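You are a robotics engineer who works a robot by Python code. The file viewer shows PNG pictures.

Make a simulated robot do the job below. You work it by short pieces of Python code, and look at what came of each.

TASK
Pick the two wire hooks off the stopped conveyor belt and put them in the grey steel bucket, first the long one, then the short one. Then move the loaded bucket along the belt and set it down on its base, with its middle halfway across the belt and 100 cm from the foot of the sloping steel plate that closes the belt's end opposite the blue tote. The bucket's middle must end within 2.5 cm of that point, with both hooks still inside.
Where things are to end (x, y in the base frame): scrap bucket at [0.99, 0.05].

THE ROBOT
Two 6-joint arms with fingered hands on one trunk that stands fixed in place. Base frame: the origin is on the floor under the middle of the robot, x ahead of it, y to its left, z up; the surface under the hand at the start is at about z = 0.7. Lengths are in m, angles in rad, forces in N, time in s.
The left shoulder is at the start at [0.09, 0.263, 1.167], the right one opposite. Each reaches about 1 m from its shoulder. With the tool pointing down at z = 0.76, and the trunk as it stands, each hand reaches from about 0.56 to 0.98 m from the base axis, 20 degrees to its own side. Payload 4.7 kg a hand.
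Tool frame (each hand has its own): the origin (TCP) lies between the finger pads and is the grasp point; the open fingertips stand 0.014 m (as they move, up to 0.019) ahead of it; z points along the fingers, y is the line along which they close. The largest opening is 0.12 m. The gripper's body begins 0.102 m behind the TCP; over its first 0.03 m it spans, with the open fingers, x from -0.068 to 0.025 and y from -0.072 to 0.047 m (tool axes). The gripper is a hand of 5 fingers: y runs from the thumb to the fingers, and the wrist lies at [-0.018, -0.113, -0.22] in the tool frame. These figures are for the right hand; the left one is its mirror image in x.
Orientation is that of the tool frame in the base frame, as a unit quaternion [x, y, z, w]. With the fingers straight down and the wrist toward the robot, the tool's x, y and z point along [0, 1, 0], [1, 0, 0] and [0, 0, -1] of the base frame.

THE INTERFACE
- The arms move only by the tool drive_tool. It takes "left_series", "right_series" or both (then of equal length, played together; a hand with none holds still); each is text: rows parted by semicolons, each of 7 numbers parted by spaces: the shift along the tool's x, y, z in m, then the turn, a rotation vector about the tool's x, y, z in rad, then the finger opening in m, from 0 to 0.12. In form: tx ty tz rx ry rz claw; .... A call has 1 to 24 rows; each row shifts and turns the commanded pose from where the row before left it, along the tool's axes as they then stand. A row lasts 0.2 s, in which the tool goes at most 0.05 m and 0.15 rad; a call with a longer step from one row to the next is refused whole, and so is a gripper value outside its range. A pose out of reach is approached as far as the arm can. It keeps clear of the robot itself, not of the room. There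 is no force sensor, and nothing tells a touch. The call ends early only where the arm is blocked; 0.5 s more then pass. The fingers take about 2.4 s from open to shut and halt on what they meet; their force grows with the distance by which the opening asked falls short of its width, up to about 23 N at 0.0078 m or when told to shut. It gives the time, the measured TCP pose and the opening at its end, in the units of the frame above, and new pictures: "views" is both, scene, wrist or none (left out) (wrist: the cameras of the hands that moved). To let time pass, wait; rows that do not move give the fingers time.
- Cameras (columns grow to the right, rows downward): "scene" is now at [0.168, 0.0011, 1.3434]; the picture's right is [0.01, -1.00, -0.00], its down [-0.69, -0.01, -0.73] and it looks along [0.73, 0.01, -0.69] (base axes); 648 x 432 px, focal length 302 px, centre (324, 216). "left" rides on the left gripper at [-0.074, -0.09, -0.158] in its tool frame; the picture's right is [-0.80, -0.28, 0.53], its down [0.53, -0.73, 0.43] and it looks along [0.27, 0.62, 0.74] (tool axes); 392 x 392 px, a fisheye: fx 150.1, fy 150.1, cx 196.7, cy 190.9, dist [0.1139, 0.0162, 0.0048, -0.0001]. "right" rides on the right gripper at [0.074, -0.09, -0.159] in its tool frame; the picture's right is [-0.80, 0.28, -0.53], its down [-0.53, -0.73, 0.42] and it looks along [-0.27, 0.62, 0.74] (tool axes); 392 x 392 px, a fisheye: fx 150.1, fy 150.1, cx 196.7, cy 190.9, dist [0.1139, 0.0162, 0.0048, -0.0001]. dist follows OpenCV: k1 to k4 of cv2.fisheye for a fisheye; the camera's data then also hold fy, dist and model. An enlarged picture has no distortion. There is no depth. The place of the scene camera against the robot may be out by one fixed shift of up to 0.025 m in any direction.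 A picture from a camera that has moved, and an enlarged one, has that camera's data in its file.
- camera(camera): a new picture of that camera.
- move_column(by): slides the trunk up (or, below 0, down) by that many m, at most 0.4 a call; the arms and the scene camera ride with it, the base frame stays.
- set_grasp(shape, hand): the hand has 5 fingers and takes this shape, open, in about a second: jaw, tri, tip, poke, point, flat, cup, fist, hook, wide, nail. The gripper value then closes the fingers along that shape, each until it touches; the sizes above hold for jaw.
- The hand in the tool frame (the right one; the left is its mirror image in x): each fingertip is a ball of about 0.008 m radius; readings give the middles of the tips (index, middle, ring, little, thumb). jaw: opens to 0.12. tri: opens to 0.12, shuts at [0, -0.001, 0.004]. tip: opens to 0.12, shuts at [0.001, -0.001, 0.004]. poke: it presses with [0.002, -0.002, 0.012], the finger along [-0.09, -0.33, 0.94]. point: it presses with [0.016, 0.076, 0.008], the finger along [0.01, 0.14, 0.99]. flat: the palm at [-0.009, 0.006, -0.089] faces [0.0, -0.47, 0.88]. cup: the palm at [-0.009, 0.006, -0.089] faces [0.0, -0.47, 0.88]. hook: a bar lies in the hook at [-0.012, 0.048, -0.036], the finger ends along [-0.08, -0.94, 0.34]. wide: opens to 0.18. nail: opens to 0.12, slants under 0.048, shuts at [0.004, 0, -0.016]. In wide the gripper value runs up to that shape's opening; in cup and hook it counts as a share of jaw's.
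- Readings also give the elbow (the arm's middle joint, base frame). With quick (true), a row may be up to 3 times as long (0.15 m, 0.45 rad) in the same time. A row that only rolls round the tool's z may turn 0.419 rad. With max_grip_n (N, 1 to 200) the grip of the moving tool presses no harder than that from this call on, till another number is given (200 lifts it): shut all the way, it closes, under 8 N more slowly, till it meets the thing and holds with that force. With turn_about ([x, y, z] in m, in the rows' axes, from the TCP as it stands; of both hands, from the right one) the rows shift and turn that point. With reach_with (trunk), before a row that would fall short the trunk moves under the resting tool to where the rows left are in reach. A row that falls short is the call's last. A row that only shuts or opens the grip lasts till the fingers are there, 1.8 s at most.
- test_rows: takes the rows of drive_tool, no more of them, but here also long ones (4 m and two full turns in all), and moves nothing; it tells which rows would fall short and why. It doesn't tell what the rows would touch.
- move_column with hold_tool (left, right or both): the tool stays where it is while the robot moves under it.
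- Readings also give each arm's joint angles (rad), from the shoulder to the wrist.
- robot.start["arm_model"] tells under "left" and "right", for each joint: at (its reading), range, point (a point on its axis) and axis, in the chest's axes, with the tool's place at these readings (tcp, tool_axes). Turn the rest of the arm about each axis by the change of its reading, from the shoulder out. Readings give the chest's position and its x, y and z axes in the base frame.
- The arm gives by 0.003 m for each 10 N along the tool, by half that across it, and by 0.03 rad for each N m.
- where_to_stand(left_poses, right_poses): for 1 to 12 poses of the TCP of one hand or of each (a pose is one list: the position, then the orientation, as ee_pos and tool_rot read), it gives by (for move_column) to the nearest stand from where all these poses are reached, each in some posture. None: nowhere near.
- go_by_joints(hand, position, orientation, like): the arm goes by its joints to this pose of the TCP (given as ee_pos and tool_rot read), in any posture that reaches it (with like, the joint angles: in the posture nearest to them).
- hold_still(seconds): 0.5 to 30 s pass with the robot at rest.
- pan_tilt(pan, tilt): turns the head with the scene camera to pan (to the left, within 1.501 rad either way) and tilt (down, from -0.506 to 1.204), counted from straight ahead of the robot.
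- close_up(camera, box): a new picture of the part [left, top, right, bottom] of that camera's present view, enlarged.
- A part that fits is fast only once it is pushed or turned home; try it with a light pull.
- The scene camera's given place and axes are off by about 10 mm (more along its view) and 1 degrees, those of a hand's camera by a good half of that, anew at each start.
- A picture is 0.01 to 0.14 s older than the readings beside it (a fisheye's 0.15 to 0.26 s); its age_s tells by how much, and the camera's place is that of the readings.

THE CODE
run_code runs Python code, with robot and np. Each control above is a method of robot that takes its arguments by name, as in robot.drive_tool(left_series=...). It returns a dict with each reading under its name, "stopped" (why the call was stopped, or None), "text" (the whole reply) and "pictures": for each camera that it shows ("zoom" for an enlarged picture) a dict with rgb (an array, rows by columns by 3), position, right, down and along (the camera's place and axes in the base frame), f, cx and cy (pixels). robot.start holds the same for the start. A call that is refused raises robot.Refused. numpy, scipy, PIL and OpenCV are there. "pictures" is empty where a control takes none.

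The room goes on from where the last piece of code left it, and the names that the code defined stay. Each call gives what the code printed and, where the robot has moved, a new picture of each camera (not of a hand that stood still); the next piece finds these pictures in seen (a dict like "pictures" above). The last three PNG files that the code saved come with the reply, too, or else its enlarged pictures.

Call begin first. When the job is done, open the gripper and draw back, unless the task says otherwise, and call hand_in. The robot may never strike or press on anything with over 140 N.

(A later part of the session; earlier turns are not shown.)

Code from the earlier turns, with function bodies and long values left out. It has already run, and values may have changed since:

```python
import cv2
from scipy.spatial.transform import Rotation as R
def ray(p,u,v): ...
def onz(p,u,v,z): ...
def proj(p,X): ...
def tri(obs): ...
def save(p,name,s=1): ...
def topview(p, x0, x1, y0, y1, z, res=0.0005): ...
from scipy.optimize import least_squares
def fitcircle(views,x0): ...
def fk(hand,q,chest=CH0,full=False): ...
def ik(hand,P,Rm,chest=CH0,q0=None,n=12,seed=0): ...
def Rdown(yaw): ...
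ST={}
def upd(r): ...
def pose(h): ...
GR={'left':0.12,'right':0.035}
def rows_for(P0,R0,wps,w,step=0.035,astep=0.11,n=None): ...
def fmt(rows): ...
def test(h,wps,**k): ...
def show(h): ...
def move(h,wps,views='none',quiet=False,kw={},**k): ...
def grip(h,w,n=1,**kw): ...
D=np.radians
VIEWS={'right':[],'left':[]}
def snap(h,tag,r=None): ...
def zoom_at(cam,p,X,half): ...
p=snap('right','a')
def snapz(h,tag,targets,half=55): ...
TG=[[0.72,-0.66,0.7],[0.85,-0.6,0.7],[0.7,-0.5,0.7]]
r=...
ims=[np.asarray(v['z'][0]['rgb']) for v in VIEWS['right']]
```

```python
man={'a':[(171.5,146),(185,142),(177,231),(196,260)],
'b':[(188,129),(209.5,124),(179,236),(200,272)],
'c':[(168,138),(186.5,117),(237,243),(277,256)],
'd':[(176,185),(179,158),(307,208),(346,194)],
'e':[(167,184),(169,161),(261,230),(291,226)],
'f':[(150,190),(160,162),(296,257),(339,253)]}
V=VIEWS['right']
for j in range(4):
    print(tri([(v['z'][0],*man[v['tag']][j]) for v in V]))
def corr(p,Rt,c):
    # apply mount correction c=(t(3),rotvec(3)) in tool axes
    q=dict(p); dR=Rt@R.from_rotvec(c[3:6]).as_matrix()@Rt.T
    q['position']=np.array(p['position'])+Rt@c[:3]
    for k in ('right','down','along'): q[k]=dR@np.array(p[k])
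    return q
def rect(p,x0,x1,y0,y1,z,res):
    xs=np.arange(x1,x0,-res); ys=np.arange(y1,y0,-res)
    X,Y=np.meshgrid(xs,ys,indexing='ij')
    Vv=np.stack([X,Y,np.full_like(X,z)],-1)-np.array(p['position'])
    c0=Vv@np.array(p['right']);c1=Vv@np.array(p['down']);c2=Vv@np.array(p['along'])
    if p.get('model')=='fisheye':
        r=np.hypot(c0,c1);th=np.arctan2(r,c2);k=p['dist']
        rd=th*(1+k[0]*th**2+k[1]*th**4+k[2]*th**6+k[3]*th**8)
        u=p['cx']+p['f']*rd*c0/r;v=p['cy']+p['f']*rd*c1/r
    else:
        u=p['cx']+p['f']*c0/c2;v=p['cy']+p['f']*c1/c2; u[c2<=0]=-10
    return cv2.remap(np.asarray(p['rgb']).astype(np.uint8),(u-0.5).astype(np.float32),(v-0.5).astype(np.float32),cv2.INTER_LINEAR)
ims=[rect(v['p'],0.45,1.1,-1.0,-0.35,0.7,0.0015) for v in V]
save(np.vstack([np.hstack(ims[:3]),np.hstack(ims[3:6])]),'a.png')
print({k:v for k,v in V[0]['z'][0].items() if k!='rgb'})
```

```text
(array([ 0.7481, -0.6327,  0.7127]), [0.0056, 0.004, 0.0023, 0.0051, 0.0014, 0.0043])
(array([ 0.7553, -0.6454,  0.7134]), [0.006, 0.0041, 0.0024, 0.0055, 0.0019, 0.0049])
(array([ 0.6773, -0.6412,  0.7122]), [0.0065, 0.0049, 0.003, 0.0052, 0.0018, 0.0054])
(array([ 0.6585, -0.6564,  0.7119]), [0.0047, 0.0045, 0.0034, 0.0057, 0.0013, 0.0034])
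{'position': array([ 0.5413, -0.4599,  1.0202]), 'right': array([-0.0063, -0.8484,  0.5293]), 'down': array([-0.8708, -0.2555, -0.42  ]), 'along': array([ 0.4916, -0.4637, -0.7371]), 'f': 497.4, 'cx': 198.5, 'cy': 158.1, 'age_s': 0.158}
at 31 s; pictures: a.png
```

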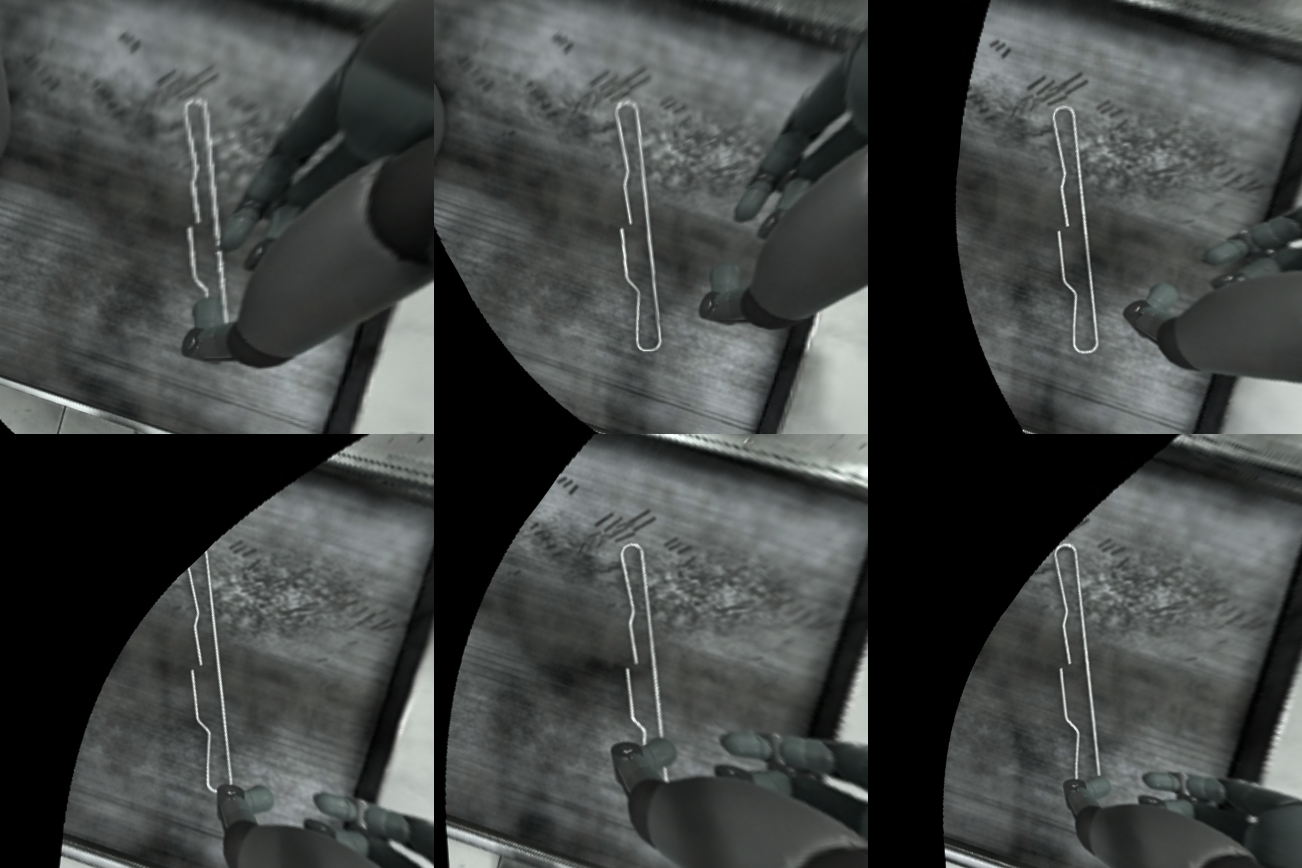

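```python
def handmask_fish(h):
    m=np.zeros((392,392),np.uint8)
    cv2.circle(m,(196,191),188,255,-1)
    poly=np.array([(178,270),(180,218),(197,190),(225,140),(260,138),(330,165),(392,170),(392,340),(330,330),(250,275)])
    if h=='left': poly[:,0]=393-poly[:,0]
    cv2.fillPoly(m,[poly],0); return m
def automatch(h,V,box,z=0.70,res=0.001,T=20,S=22,grid=30,thr=0.8,c=np.zeros(6)):
    x0,x1,y0,y1=box; G=[];M=[];PS=[]
    for v in V:
        p=corr(v['p'],v['R'],c);PS.append(p)
        g=cv2.cvtColor(rect(p,*box,z,res),cv2.COLOR_RGB2GRAY).astype(np.float32)
        g=cv2.GaussianBlur(g,(0,0),1.5)-cv2.GaussianBlur(g,(0,0),10)
        q=dict(p);q['rgb']=np.dstack([handmask_fish(h)]*3)
        G.append(g);M.append(rect(q,*box,z,res)[:,:,0]>250)
    tracks=[];H,W=G[0].shape
    for i in range(T+S,H-T-S,grid):
        for j in range(T+S,W-T-S,grid):
            ok=[k for k in range(len(V)) if M[k][i-T-8:i+T+8,j-T-8:j+T+8].all()]
            if len(ok)<3: continue
            X=np.array([x1-i*res,y1-j*res,z])
            ref=min(ok,key=lambda k:np.linalg.norm(PS[k]['position']-X))
            t=G[ref][i-T:i+T+1,j-T:j+T+1]
            gy,gx=np.gradient(t);ev=np.linalg.eigvalsh([[ (gx*gx).mean(),(gx*gy).mean()],[(gx*gy).mean(),(gy*gy).mean()]])
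            if ev[0]<0.25 or ev[0]/ev[1]<0.15: continue
            tr={ref:proj(PS[ref],X)}
            for k in ok:
                if k==ref: continue
                s=cv2.matchTemplate(G[k][i-T-S:i+T+S+1,j-T-S:j+T+S+1],t,cv2.TM_CCOEFF_NORMED)
                a,b=np.unravel_index(s.argmax(),s.shape)
                if s[a,b]<thr or a in(0,2*S) or b in(0,2*S): continue
                da=0.5*(s[a-1,b]-s[a+1,b])/(s[a-1,b]-2*s[a,b]+s[a+1,b]);db=0.5*(s[a,b-1]-s[a,b+1])/(s[a,b-1]-2*s[a,b]+s[a,b+1])
                tr[k]=proj(PS[k],[x1-(i+a+da-S)*res,y1-(j+b+db-S)*res,z])
            if len(tr)>=3: tracks.append(tr)
    return tracks
def bundle(V,tracks,extra=[],posesig=(0.0005,0.002),verbose=True):
    # tracks: dict view->uv in fisheye; extra: list of lists (view,pic,u,v)
    obs=[[(k,)+ray(V[k]['p'],*uv) for k,uv in tr.items()] for tr in tracks]+[[(k,)+ray(p,u,v) for k,p,u,v in e] for e in extra]
    n=len(V)
    ki=np.array([o[0] for ob in obs for o in ob]);O=np.array([o[1] for ob in obs for o in ob]);Dd=np.array([o[2] for ob in obs for o in ob])
    ti=np.array([t for t,ob in enumerate(obs) for o in ob])
    def solve(x):
        c=x[:6];e=x[6:].reshape(n,6)
        Rs=np.array([R.from_rotvec(e[k,3:]).as_matrix()@V[k]['R']@R.from_rotvec(c[3:]).as_matrix()@V[k]['R'].T for k in range(n)])
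        ts=np.array([V[k]['R']@c[:3]+e[k,:3] for k in range(n)])
        o=O+ts[ki];d=np.einsum('nij,nj->ni',Rs[ki],Dd)
        Mm=np.eye(3)-d[:,:,None]*d[:,None,:]
        A=np.zeros((len(obs),3,3));b=np.zeros((len(obs),3))
        np.add.at(A,ti,Mm);np.add.at(b,ti,np.einsum('nij,nj->ni',Mm,o))
        X=np.linalg.solve(A,b[:,:,None])[:,:,0]
        vv=X[ti]-o; res=np.einsum('nij,nj->ni',Mm,vv)/np.linalg.norm(vv,axis=1)[:,None]
        return X,res
    def f(x):
        X,res=solve(x);e=x[6:].reshape(n,6)
        rr=res.ravel()/0.002; rr=np.sign(rr)*np.sqrt(2*(np.sqrt(1+rr**2)-1))
        return np.r_[rr,x[:3]/0.006,x[3:6]/0.012,(e[:,:3]/posesig[0]).ravel(),(e[:,3:]/posesig[1]).ravel()]
    s=least_squares(f,np.zeros(6+6*n)+1e-5,x_scale=0.001)
    X,res=solve(s.x);cov=np.linalg.inv(s.jac.T@s.jac)
    if verbose:
        print('c',s.x[:6],'sd',np.sqrt(np.diag(cov))[:6],'rms',np.sqrt((res**2).sum(1).mean()),'med',np.median(np.linalg.norm(res,axis=1)))
        print(s.x[6:].reshape(n,6))
    return s.x,X
tracks=automatch('right',V,(0.48,1.08,-0.95,-0.38),z=0.705)
print(len(tracks))
extra=[[(k,v['z'][0],*man[v['tag']][j]) for k,v in enumerate(V)] for j in range(4)]
xr,X=bundle(V,tracks,extra)
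print(X[-4:]);print(np.percentile(X[:-4,2],[10,25,50,75,90]))
```

```text
118
c [-0.0022 -0.0062  0.0004  0.0139  0.0028 -0.003 ] sd [0.0008 0.001  0.006  0.0027 0.0024 0.0042] rms 0.0009183706063121633 med 0.0004129835011605108
[[ 0.0001  0.      0.      0.0005 -0.0002  0.0005]
 [ 0.0001 -0.0001  0.0001 -0.0001  0.0007 -0.    ]
 [-0.0003  0.      0.0004 -0.0007  0.0004 -0.0005]
 [-0.     -0.0004 -0.0002 -0.0009 -0.0009 -0.0006]
 [-0.0003 -0.      0.0001 -0.      0.0012  0.0006]
 [ 0.0005  0.0004 -0.0004  0.0009 -0.0008  0.0001]]
[[ 0.7456 -0.6277  0.701 ]
 [ 0.7534 -0.641   0.701 ]
 [ 0.6723 -0.6369  0.7   ]
 [ 0.6528 -0.6527  0.6995]]
[0.6957 0.6961 0.6964 0.6968 0.6973]
at 31 s; pictures: none, as the robot has not moved
```

```python
def Rax(ax,deg): 
    ax=np.array(ax,float); return R.from_rotvec(ax/np.linalg.norm(ax)*D(deg)).as_matrix()
for tag,P,Rm in [('g',[0.66,-0.69,0.83],Rax([0,1,0],-35)@Rdown(D(-70))),('h',[0.66,-0.72,0.83],Rax([1,0,0],-30)@Rdown(D(-60))),('i',[0.60,-0.66,0.82],Rax([1,0.3,0],18)@Rdown(D(-40)))]:
    test('right',[(P,Rm)])
    r=move('right',[(P,Rm)])
    if r['stopped']: break
    robot.hold_still(seconds=0.5)
    snapz('right',tag,TG[:1])
V=VIEWS['right']
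tracks=automatch('right',V,(0.48,1.08,-0.95,-0.38),z=0.6965,c=xr[:6])
print(len(tracks),[sum(k in t for t in tracks) for k in range(len(V))])
xr,X=bundle(V,tracks,extra)
print(X[-4:]);print(np.percentile(X[:-4,2],[10,25,50,75,90]))
```

```text
every row is in reach
right fingertips at the last pose, as now bent (base frame): [[0.661, -0.714, 0.847], [0.619, -0.689, 0.868], [0.598, -0.691, 0.866], [0.582, -0.695, 0.864], [0.645, -0.664, 0.838]]
right P [ 0.66   -0.6898  0.8284] y [ 0.2756 -0.9425  0.189 ] z [ 0.5676  0.0008 -0.8233] w 0.0349 q [0.176, 0.96, 0.0, 1.696, 0.194, -1.18, 1.656] chest z 1.1547 t 32.7
  err [ 0.      0.0002 -0.0016] [ 0.0054  0.0073 -0.0064]
every row is in reach
right fingertips at the last pose, as now bent (base frame): [[0.675, -0.731, 0.854], [0.649, -0.692, 0.879], [0.63, -0.693, 0.891], [0.618, -0.694, 0.901], [0.648, -0.69, 0.833]]
right P [ 0.6604 -0.7199  0.8312] y [ 0.503  -0.746   0.4365] z [ 0.004  -0.503  -0.8643] w 0.0349 q [0.426, 0.733, 0.0, 1.51, -0.325, -1.508, 0.857] chest z 1.1546 t 35.3
  err [0.0004 0.0001 0.0012] [-0.0035 -0.0017  0.005 ]
every row is in reach
right fingertips at the last pose, as now bent (base frame): [[0.622, -0.679, 0.827], [0.595, -0.681, 0.872], [0.58, -0.696, 0.879], [0.571, -0.708, 0.885], [0.583, -0.647, 0.843]]
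right P [ 0.5994 -0.6603  0.8191] y [ 0.7537 -0.6047 -0.2574] z [-0.0861  0.2974 -0.9509] w 0.0349 q [0.314, 1.11, 0.0, 1.47, 0.97, -1.424, 0.75] chest z 1.1554 t 38.2
  err [-0.0006 -0.0003 -0.0009] [ 0.0013 -0.0022 -0.0019]
166 [83, 114, 103, 77, 117, 83, 108, 80, 134]
c [-0.0024 -0.0066 -0.0038  0.0128  0.0044 -0.0026] sd [0.0006 0.0006 0.0009 0.0017 0.0017 0.0023] rms 0.0013614500044305136 med 0.00040098468224189276
[[ 0.0001  0.0001  0.      0.0007 -0.0008 -0.0002]
 [ 0.0001 -0.0001  0.0001 -0.0003  0.0005 -0.0002]
 [-0.0003  0.0001  0.0007 -0.0012  0.0007 -0.0007]
 [-0.0001 -0.0004 -0.     -0.0013 -0.0005 -0.0007]
 [-0.0005 -0.      0.0001 -0.0003  0.0011  0.0007]
 [ 0.0004  0.0003 -0.0004  0.0011 -0.0009 -0.0002]
 [ 0.0004 -0.0005 -0.0003 -0.0009 -0.0007 -0.0004]
 [ 0.      0.0004 -0.0002  0.0009  0.0003  0.0005]
 [-0.0003  0.0001 -0.      0.0011  0.0014  0.0011]]
[[ 0.7457 -0.6277  0.7054]
 [ 0.7534 -0.641   0.7054]
 [ 0.6723 -0.6368  0.7042]
 [ 0.6528 -0.6527  0.7037]]
[0.7001 0.7005 0.7008 0.7012 0.7017]
at 39 s; pictures: scene, right, 071_zoom.png, 076_zoom.png, 081_zoom.png
```

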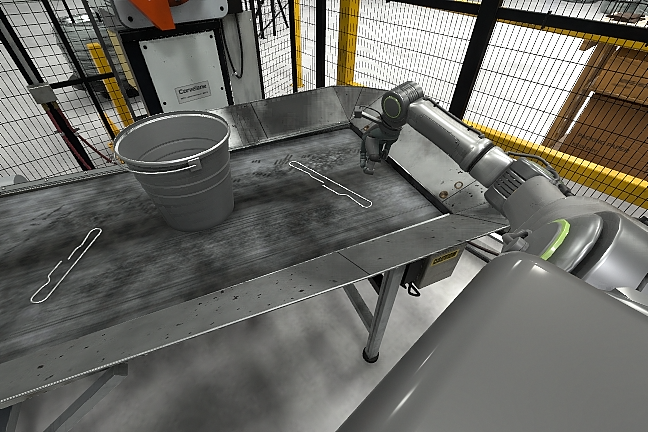

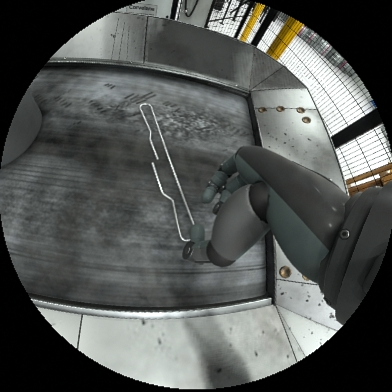

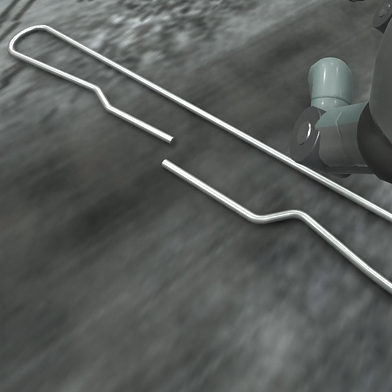

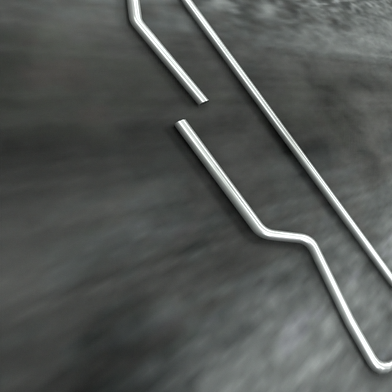

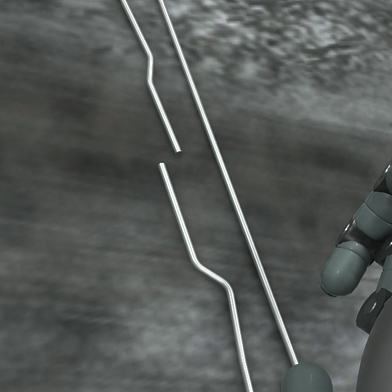

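```python
CAL={'right':xr[:6].copy()}
def cp(h,p,Rt=None):
    return corr(p,pose(h)[1] if Rt is None else Rt,CAL[h])
def topv(p,x0,x1,y0,y1,z,res=0.00025,g=0.01):
    im=np.ascontiguousarray(rect(p,x0,x1,y0,y1,z,res)); ov=im.copy()
    for x in np.arange(np.ceil(x0/g)*g,x1,g):
        i=int(round((x1-x)/res)); cv2.line(ov,(0,i),(im.shape[1],i),(255,255,0),1); cv2.putText(im,'%.2f'%x,(2,i-2),0,0.35,(255,255,0),1)
    for y in np.arange(np.ceil(y0/g)*g,y1,g):
        j=int(round((y1-y)/res)); cv2.line(ov,(j,0),(j,im.shape[0]),(0,255,255),1); cv2.putText(im,'%.2f'%y,(j+1,12),0,0.33,(0,255,255),1)
    return cv2.addWeighted(im,0.65,ov,0.35,0)
vc=V[2];vh=V[7]
save(np.hstack([topv(corr(v['z'][0],v['R'],CAL['right']),0.55,0.77,-0.72,-0.60,0.7035) for v in (vc,vh,V[1])]),'a.png')
```

```text
at 39 s; pictures: a.png
```

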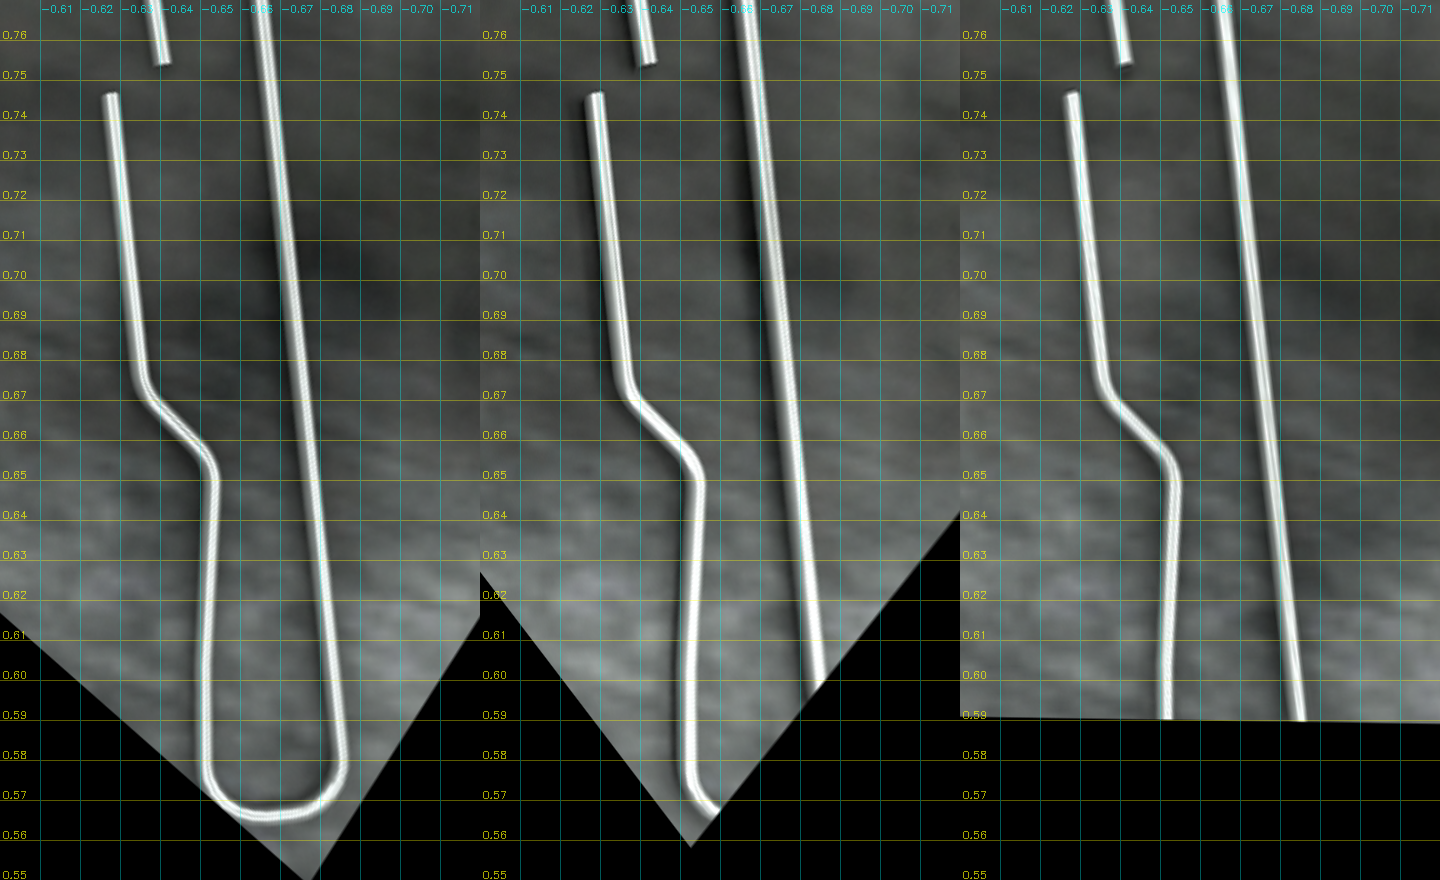

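```python
PINCH={'right':np.array([0.003,-0.0007,-0.0155]),'left':np.array([-0.003,-0.0007,-0.0155])}
def tcp_for(h,X,Rm): return np.array(X)-Rm@PINCH[h]
def tips(h):
    P,Rm=pose(h); f=np.array(ST[h+'_fingertips']); return P+f@Rm.T
RL=Rdown(D(4)); UL=np.array([0.5663,-0.668])
GR['right']=0.02
wp=[(tcp_for('right',[*UL,0.80],RL),RL),(tcp_for('right',[*UL,0.735],RL),RL)]
test('right',wp+[(tcp_for('right',[*UL,0.703],RL),RL)])
r=move('right',wp,step=0.02)
r=upd(robot.hold_still(seconds=0.5))
print(tips('right')[[0,4]])
def overlay(h,X,half=30,marks=[],s=2):
    p=robot.camera(camera=h)['pictures'][h]
    z=cp(h,zoom_at(h,p,X,half)) ; im=cv2.resize(np.asarray(z['rgb']).astype(np.uint8),None,fx=s,fy=s,interpolation=cv2.INTER_CUBIC)
    for T in tips(h)[[0,4]]:
        u,v=proj(z,T)*s; rad=z['f']*0.008/((T-z['position'])@z['along'])*s
        cv2.circle(im,(int(u),int(v)),int(rad),(255,0,0),1)
    for T in marks:
        u,v=proj(z,T)*s; cv2.drawMarker(im,(int(u),int(v)),(0,255,0),cv2.MARKER_CROSS,12,1)
    return im,z
T=tips('right')
im,z=overlay('right',[*UL,0.72],35,[[*UL,0.7035],[*T[0,:2],0.701],[*T[4,:2],0.701]])
save(im,'a.png')
ps=robot.camera(camera='scene')['pictures']['scene']
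save(zoom_at('scene',ps,[*UL,0.72],36),'b.png')
```

```text
every row is in reach
right fingertips at the last pose, as now bent (base frame): [[0.594, -0.667, 0.702], [0.564, -0.681, 0.743], [0.561, -0.7, 0.753], [0.561, -0.715, 0.761], [0.541, -0.671, 0.704]]
right P [ 0.5666 -0.6714  0.7201] y [ 0.9975  0.0706 -0.0014] z [-0.0015  0.0014 -1.    ] w 0.0197 q [0.084, 1.066, 0.0, 1.442, 1.182, -0.949, -0.197] chest z 1.1554 t 41.6
  err [-0.0006 -0.0005  0.0006] [0.0014 0.0015 0.0009]
[[ 0.5851 -0.6661  0.7349]
 [ 0.5461 -0.6699  0.7355]]
at 42 s; pictures: scene, right, a.png, b.png
```

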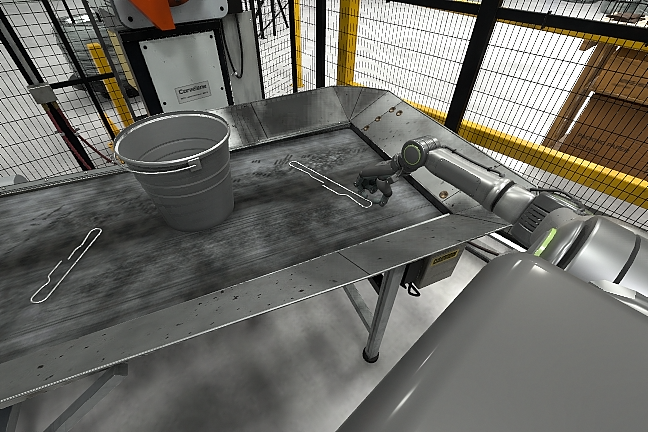

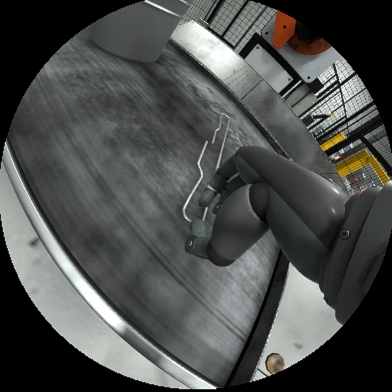

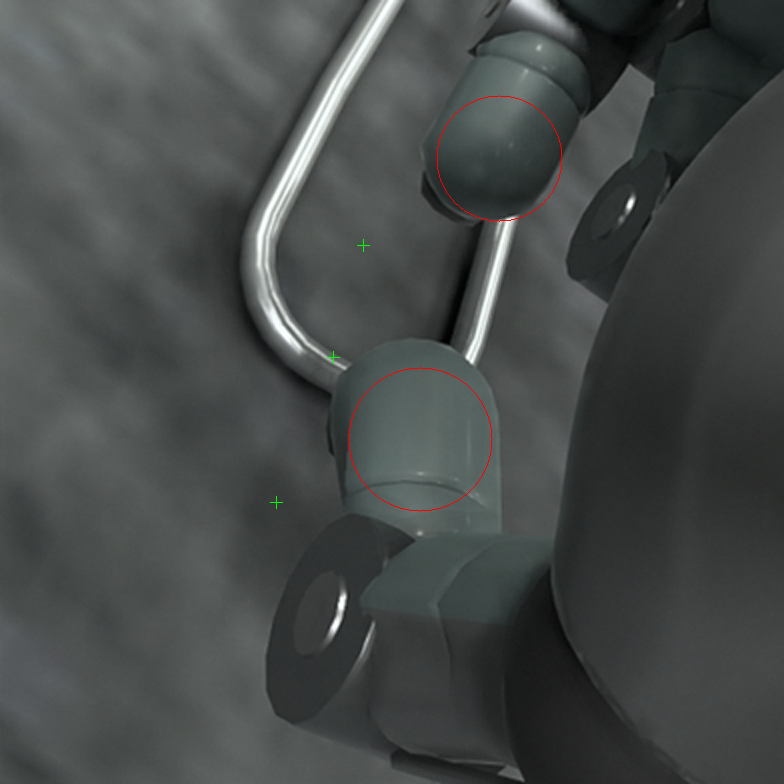

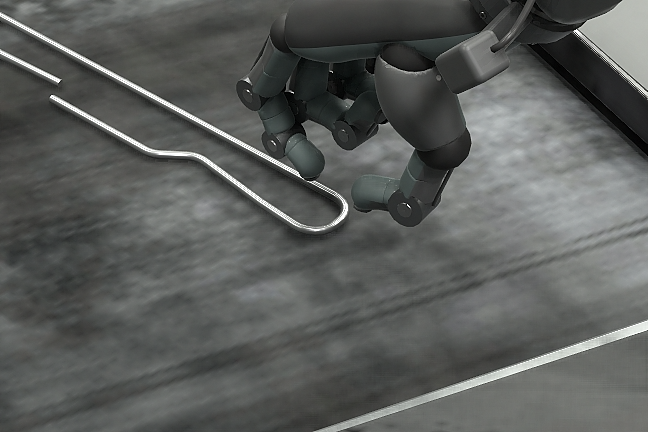

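```python
def rel(h,d,n=1,rot=None,**kw):
    # shift by d (base axes) over n rows
    P,Rm=pose(h)
    rows=rows_for(P,Rm,[(P+np.array(d),Rm if rot is None else rot@Rm)],GR[h],n=n)
    r=upd(robot.drive_tool(**{h+'_series':fmt(rows)},**kw))
    if r['stopped']: print('STOPPED',r['stopped'])
    return r
def rep(h):
    P,Rm=pose(h);f=ST[h+'_fingertips'];T=tips(h)
    print('P',P,'z',Rm[:,2],'w',ST[h+'_width'],'idx',f[0],'th',f[4],'tipz',T[0,2].round(4),T[4,2].round(4))
rel('right',[0.0005,0,-0.02],n=3); rep('right')
for k in range(4):
    rel('right',[0,0,-0.002]); rep('right')
im,z=overlay('right',[*UL,0.71],35,[[*UL,0.7035]])
save(im,'a.png')
save(zoom_at('scene',ps,[*UL,0.72],36),'b.png',2)
```

```text
P [ 0.5681 -0.672   0.6992] z [ 0.  0. -1.] w 0.0197 idx [0.0038, 0.0188, -0.0149] th [0.0027, -0.0204, -0.0155] tipz 0.7141 0.7147
P [ 0.5691 -0.6702  0.6966] z [ 0.  0. -1.] w 0.0197 idx [0.0038, 0.0188, -0.0149] th [0.0027, -0.0204, -0.0155] tipz 0.7115 0.7121
P [ 0.568  -0.6711  0.6953] z [ 0.  0. -1.] w 0.0197 idx [0.0038, 0.0188, -0.0149] th [0.0027, -0.0204, -0.0155] tipz 0.7102 0.7108
P [ 0.5684 -0.6699  0.6942] z [ 0.  0. -1.] w 0.0197 idx [0.0038, 0.0188, -0.0149] th [0.0027, -0.0204, -0.0155] tipz 0.7091 0.7097
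P [ 0.5701 -0.6716  0.6934] z [ 0.  0. -1.] w 0.0202 idx [0.0038, 0.0188, -0.0149] th [0.0027, -0.0204, -0.0155] tipz 0.7083 0.7089
at 46 s; pictures: scene, right, a.png, b.png
```

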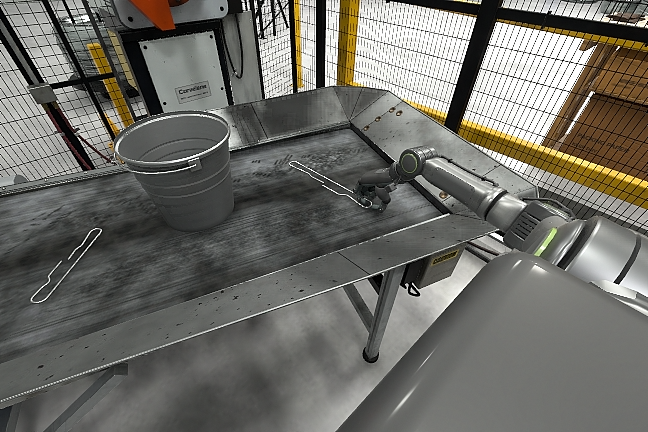

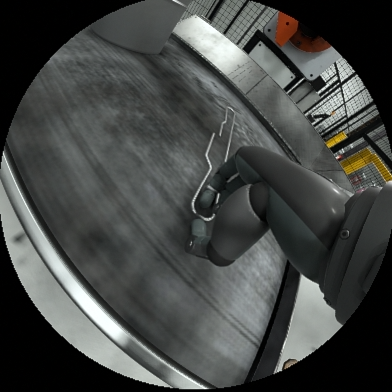

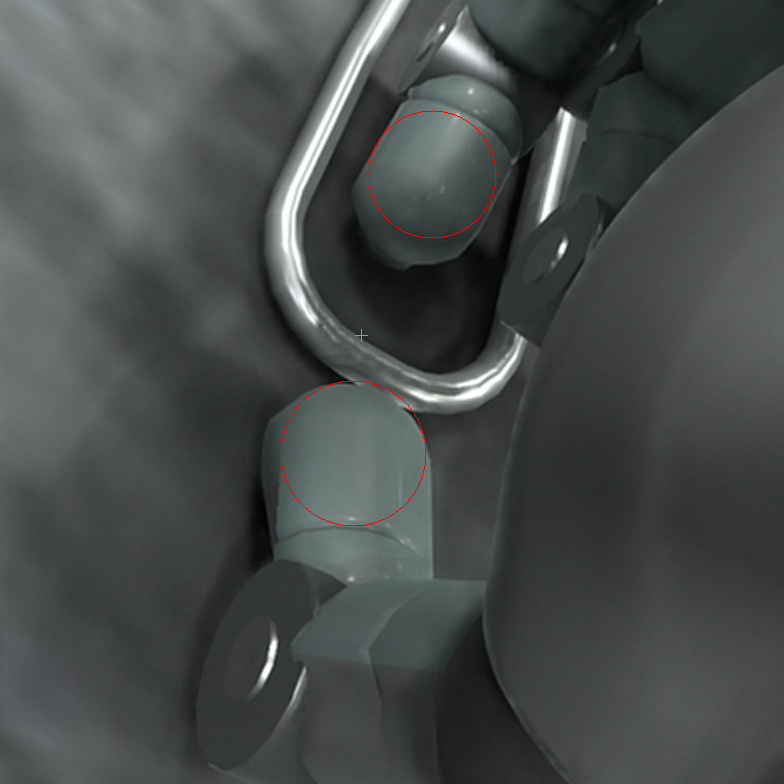

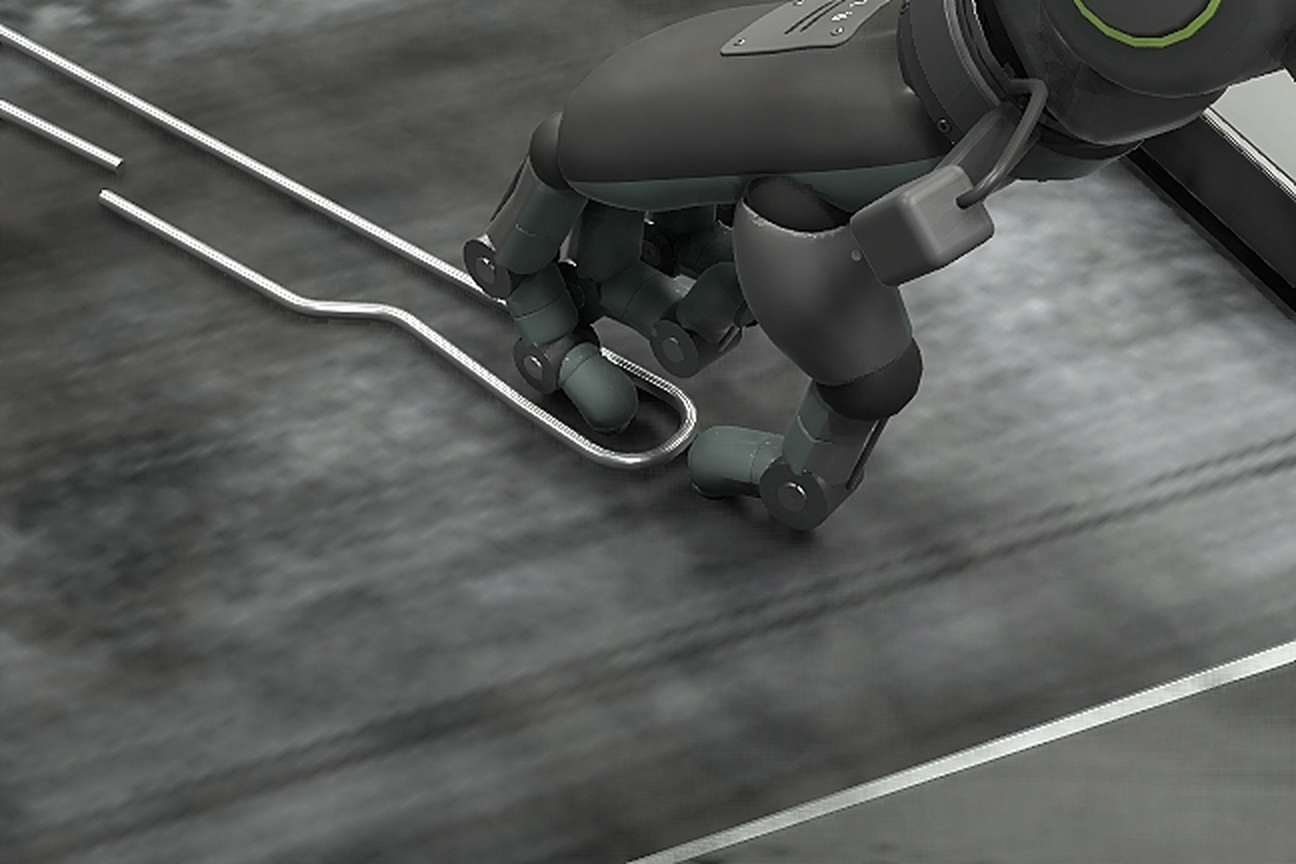

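```python
rel('right',[-0.001,0,-0.0015]); rep('right')
r=grip('right',0.0,max_grip_n=5); rep('right')
r=grip('right',0.0,n=3); rep('right')
im,z=overlay('right',[*UL,0.71],35,[[*UL,0.7035]])
save(im,'a.png')
save(zoom_at('scene',ps,[*UL,0.72],36),'b.png',2)
```

```text
P [ 0.5699 -0.6715  0.6933] z [ 0.  0. -1.] w 0.0203 idx [0.0026, 0.0176, -0.0152] th [0.0027, -0.0204, -0.0155] tipz 0.7085 0.7088
width 0.0091 tips [0.0046, 0.0105, -0.0153] [0.003, -0.0143, -0.017] None
P [ 0.5665 -0.6703  0.6927] z [ 0.0014  0.0015 -1.    ] w 0.0091 idx [0.0046, 0.0105, -0.0153] th [0.003, -0.0143, -0.017] tipz 0.708 0.7097
width 0.0031 tips [0.0053, 0.0094, -0.0147] [0.0037, -0.0121, -0.0172] None
P [ 0.5689 -0.6713  0.6935] z [ 0.0027  0.0029 -1.    ] w 0.0031 idx [0.0053, 0.0094, -0.0147] th [0.0037, -0.0121, -0.0172] tipz 0.7082 0.7107
at 48 s; pictures: scene, right, a.png, b.png
```

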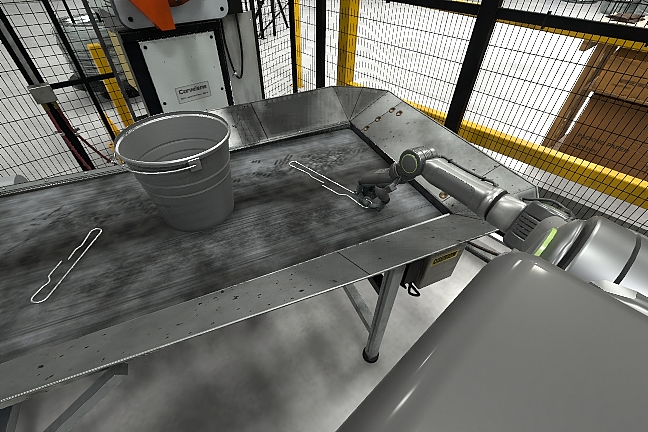

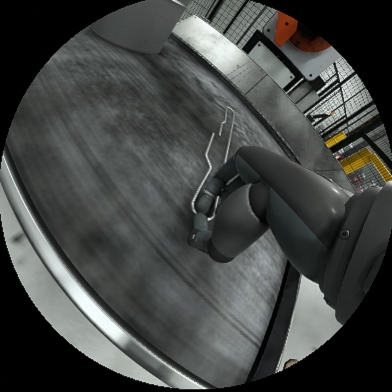

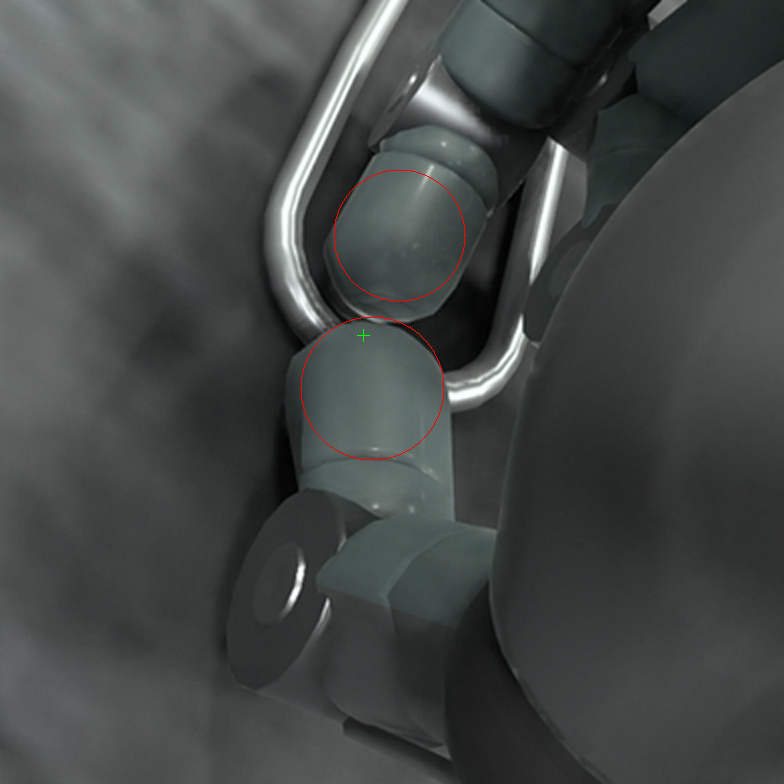

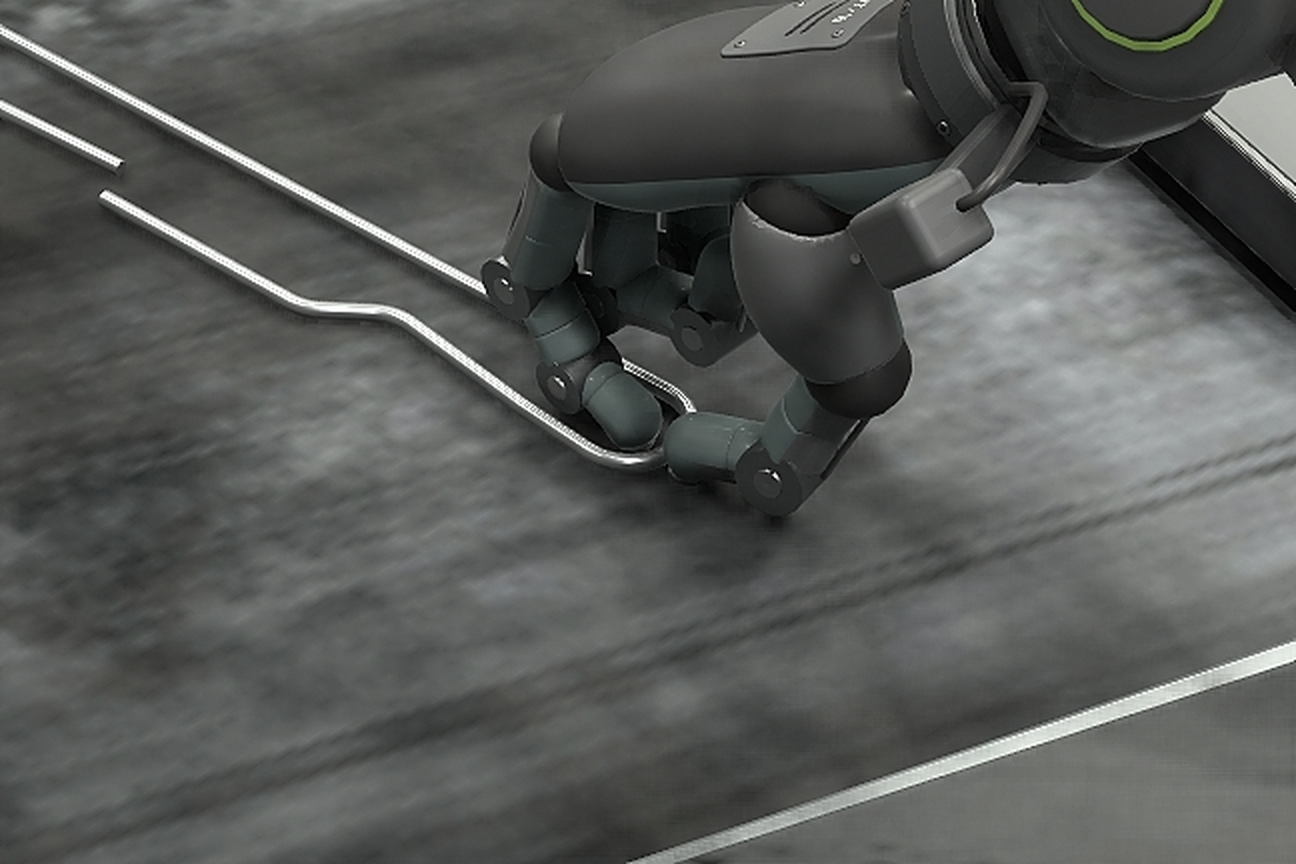

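```python
rel('right',[0,0,0.008],n=2); rep('right')
rel('right',[0,0,0.008],n=1); rep('right')
upd(robot.hold_still(seconds=0.5)); rep('right')
im,z=overlay('right',[*UL,0.72],35,[[*UL,0.7035]])
save(im,'a.png')
save(zoom_at('scene',ps,[*UL,0.72],36),'b.png',2)
```

```text
P [ 0.5678 -0.6718  0.6972] z [-0.0015  0.0014 -1.    ] w 0.0017 idx [0.0036, 0.0086, -0.0148] th [0.0037, -0.0121, -0.0172] tipz 0.712 0.7144
P [ 0.5676 -0.6703  0.7055] z [-0.0015  0.0014 -1.    ] w 0.0015 idx [0.0036, 0.0086, -0.0148] th [0.003, -0.0108, -0.0161] tipz 0.7203 0.7216
P [ 0.5676 -0.6706  0.7059] z [-0.0015  0.0014 -1.    ] w 0.0009 idx [0.0056, 0.0074, -0.0134] th [0.0026, -0.0111, -0.0156] tipz 0.7193 0.7215
at 51 s; pictures: scene, right, a.png, b.png
```

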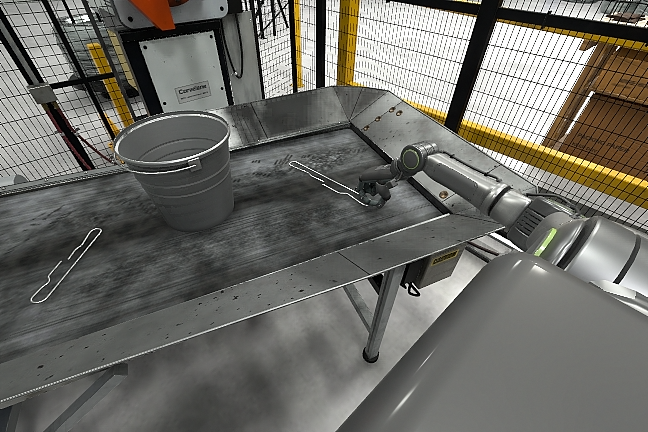

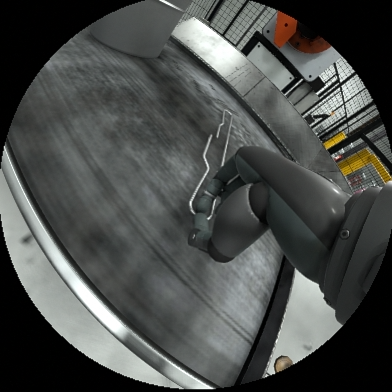

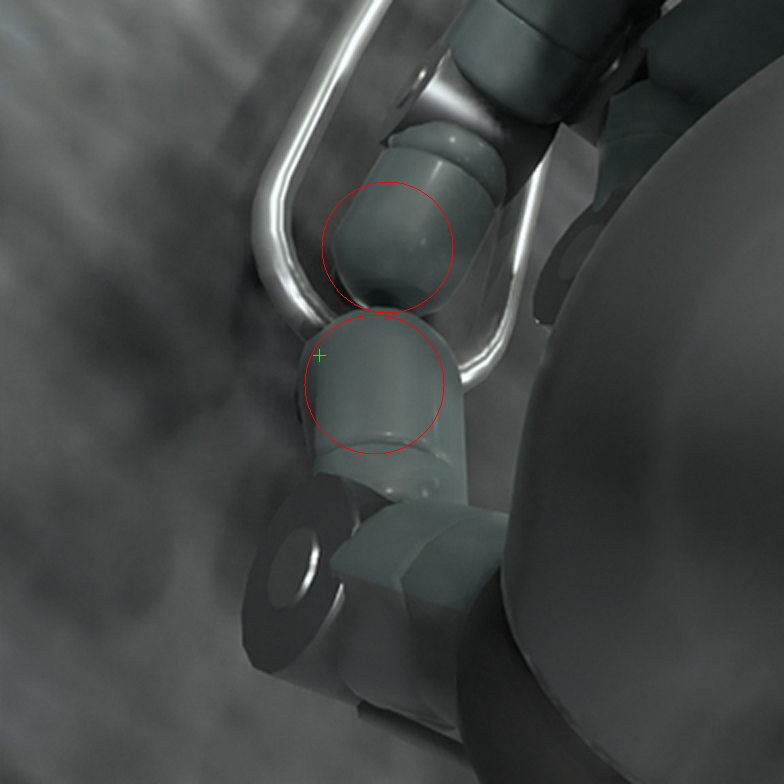

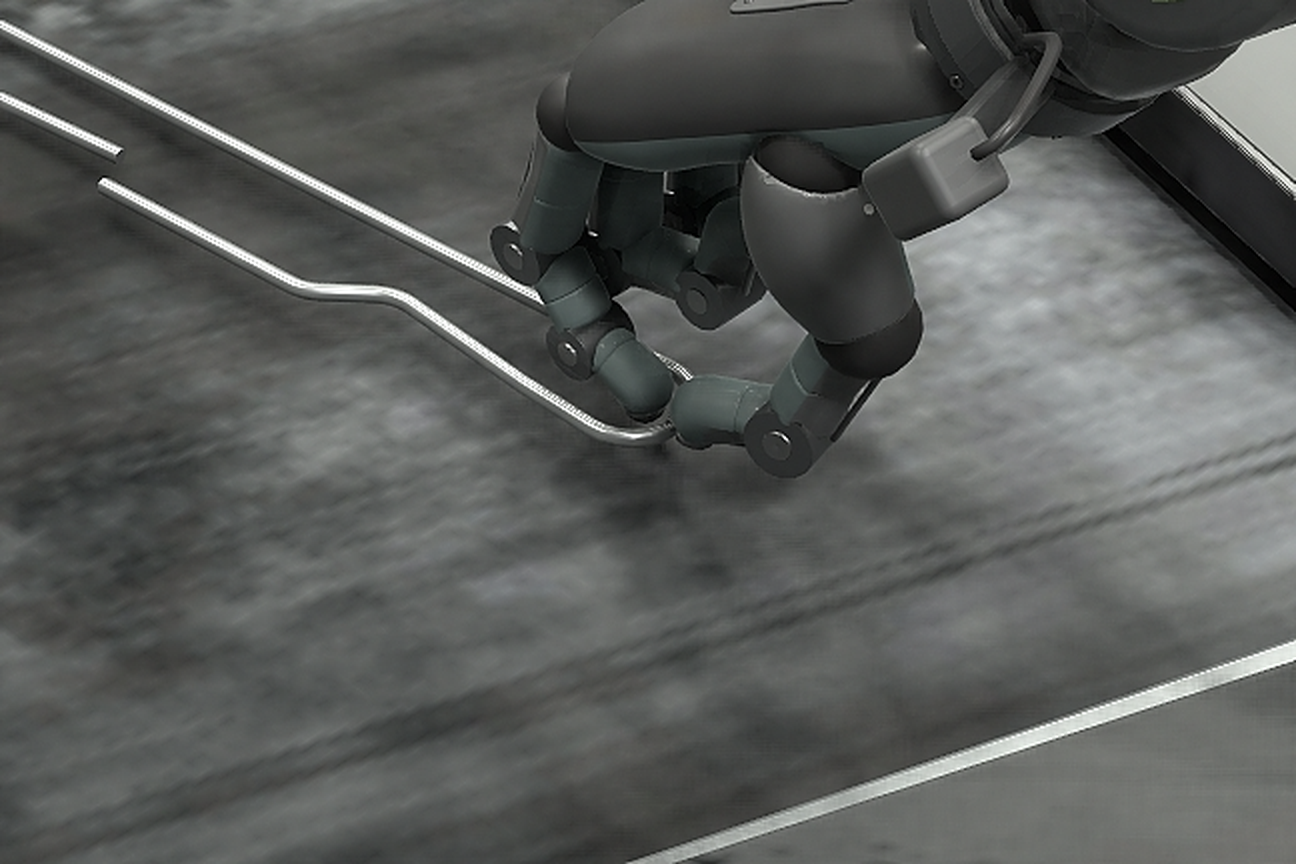

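```python
upd(robot.hold_still(seconds=2)); rep('right')
# hook model (near loop centreline) from the calibrated top view
loop=np.array([(0.65,-0.6538),(0.62,-0.6522),(0.60,-0.6513),(0.58,-0.6515),(0.574,-0.6525),(0.569,-0.656),(0.5662,-0.662),(0.566,-0.668),(0.5675,-0.676),(0.571,-0.682),(0.578,-0.6858),(0.60,-0.684),(0.62,-0.6818),(0.65,-0.6785)])
p=robot.camera(camera='right')['pictures']['right']
z=cp('right',zoom_at('right',p,[*UL,0.72],32)); im=cv2.resize(np.asarray(z['rgb']).astype(np.uint8),None,fx=2,fy=2,interpolation=cv2.INTER_CUBIC)
for dz,col in ((0.005,(255,0,0)),(0.010,(0,255,0)),(0.015,(0,0,255))):
    for x,y in loop:
        u,v=proj(z,[x,y,0.703+dz*(0.93-x)/0.364])*2; cv2.circle(im,(int(u),int(v)),2,col,-1)
save(im,'a.png')
u,v=proj(ps,[*UL,0.715]);print(u,v)
zz=robot.close_up(camera='scene',box=[int(u-27),int(v-18),int(u+27),int(v+18)])['pictures']['zoom']
a=np.asarray(zz['rgb']).astype(float); a=255*(a/255)**0.6
save(a,'b.png',2)
```

```text
P [ 0.5676 -0.6706  0.7057] z [-0.0015  0.0014 -1.    ] w 0.0004 idx [0.0056, 0.0074, -0.0134] th [0.0026, -0.0111, -0.0156] tipz 0.7191 0.7213
367.93983752674245 206.42704501550367
at 53 s; pictures: scene, a.png, b.png
```

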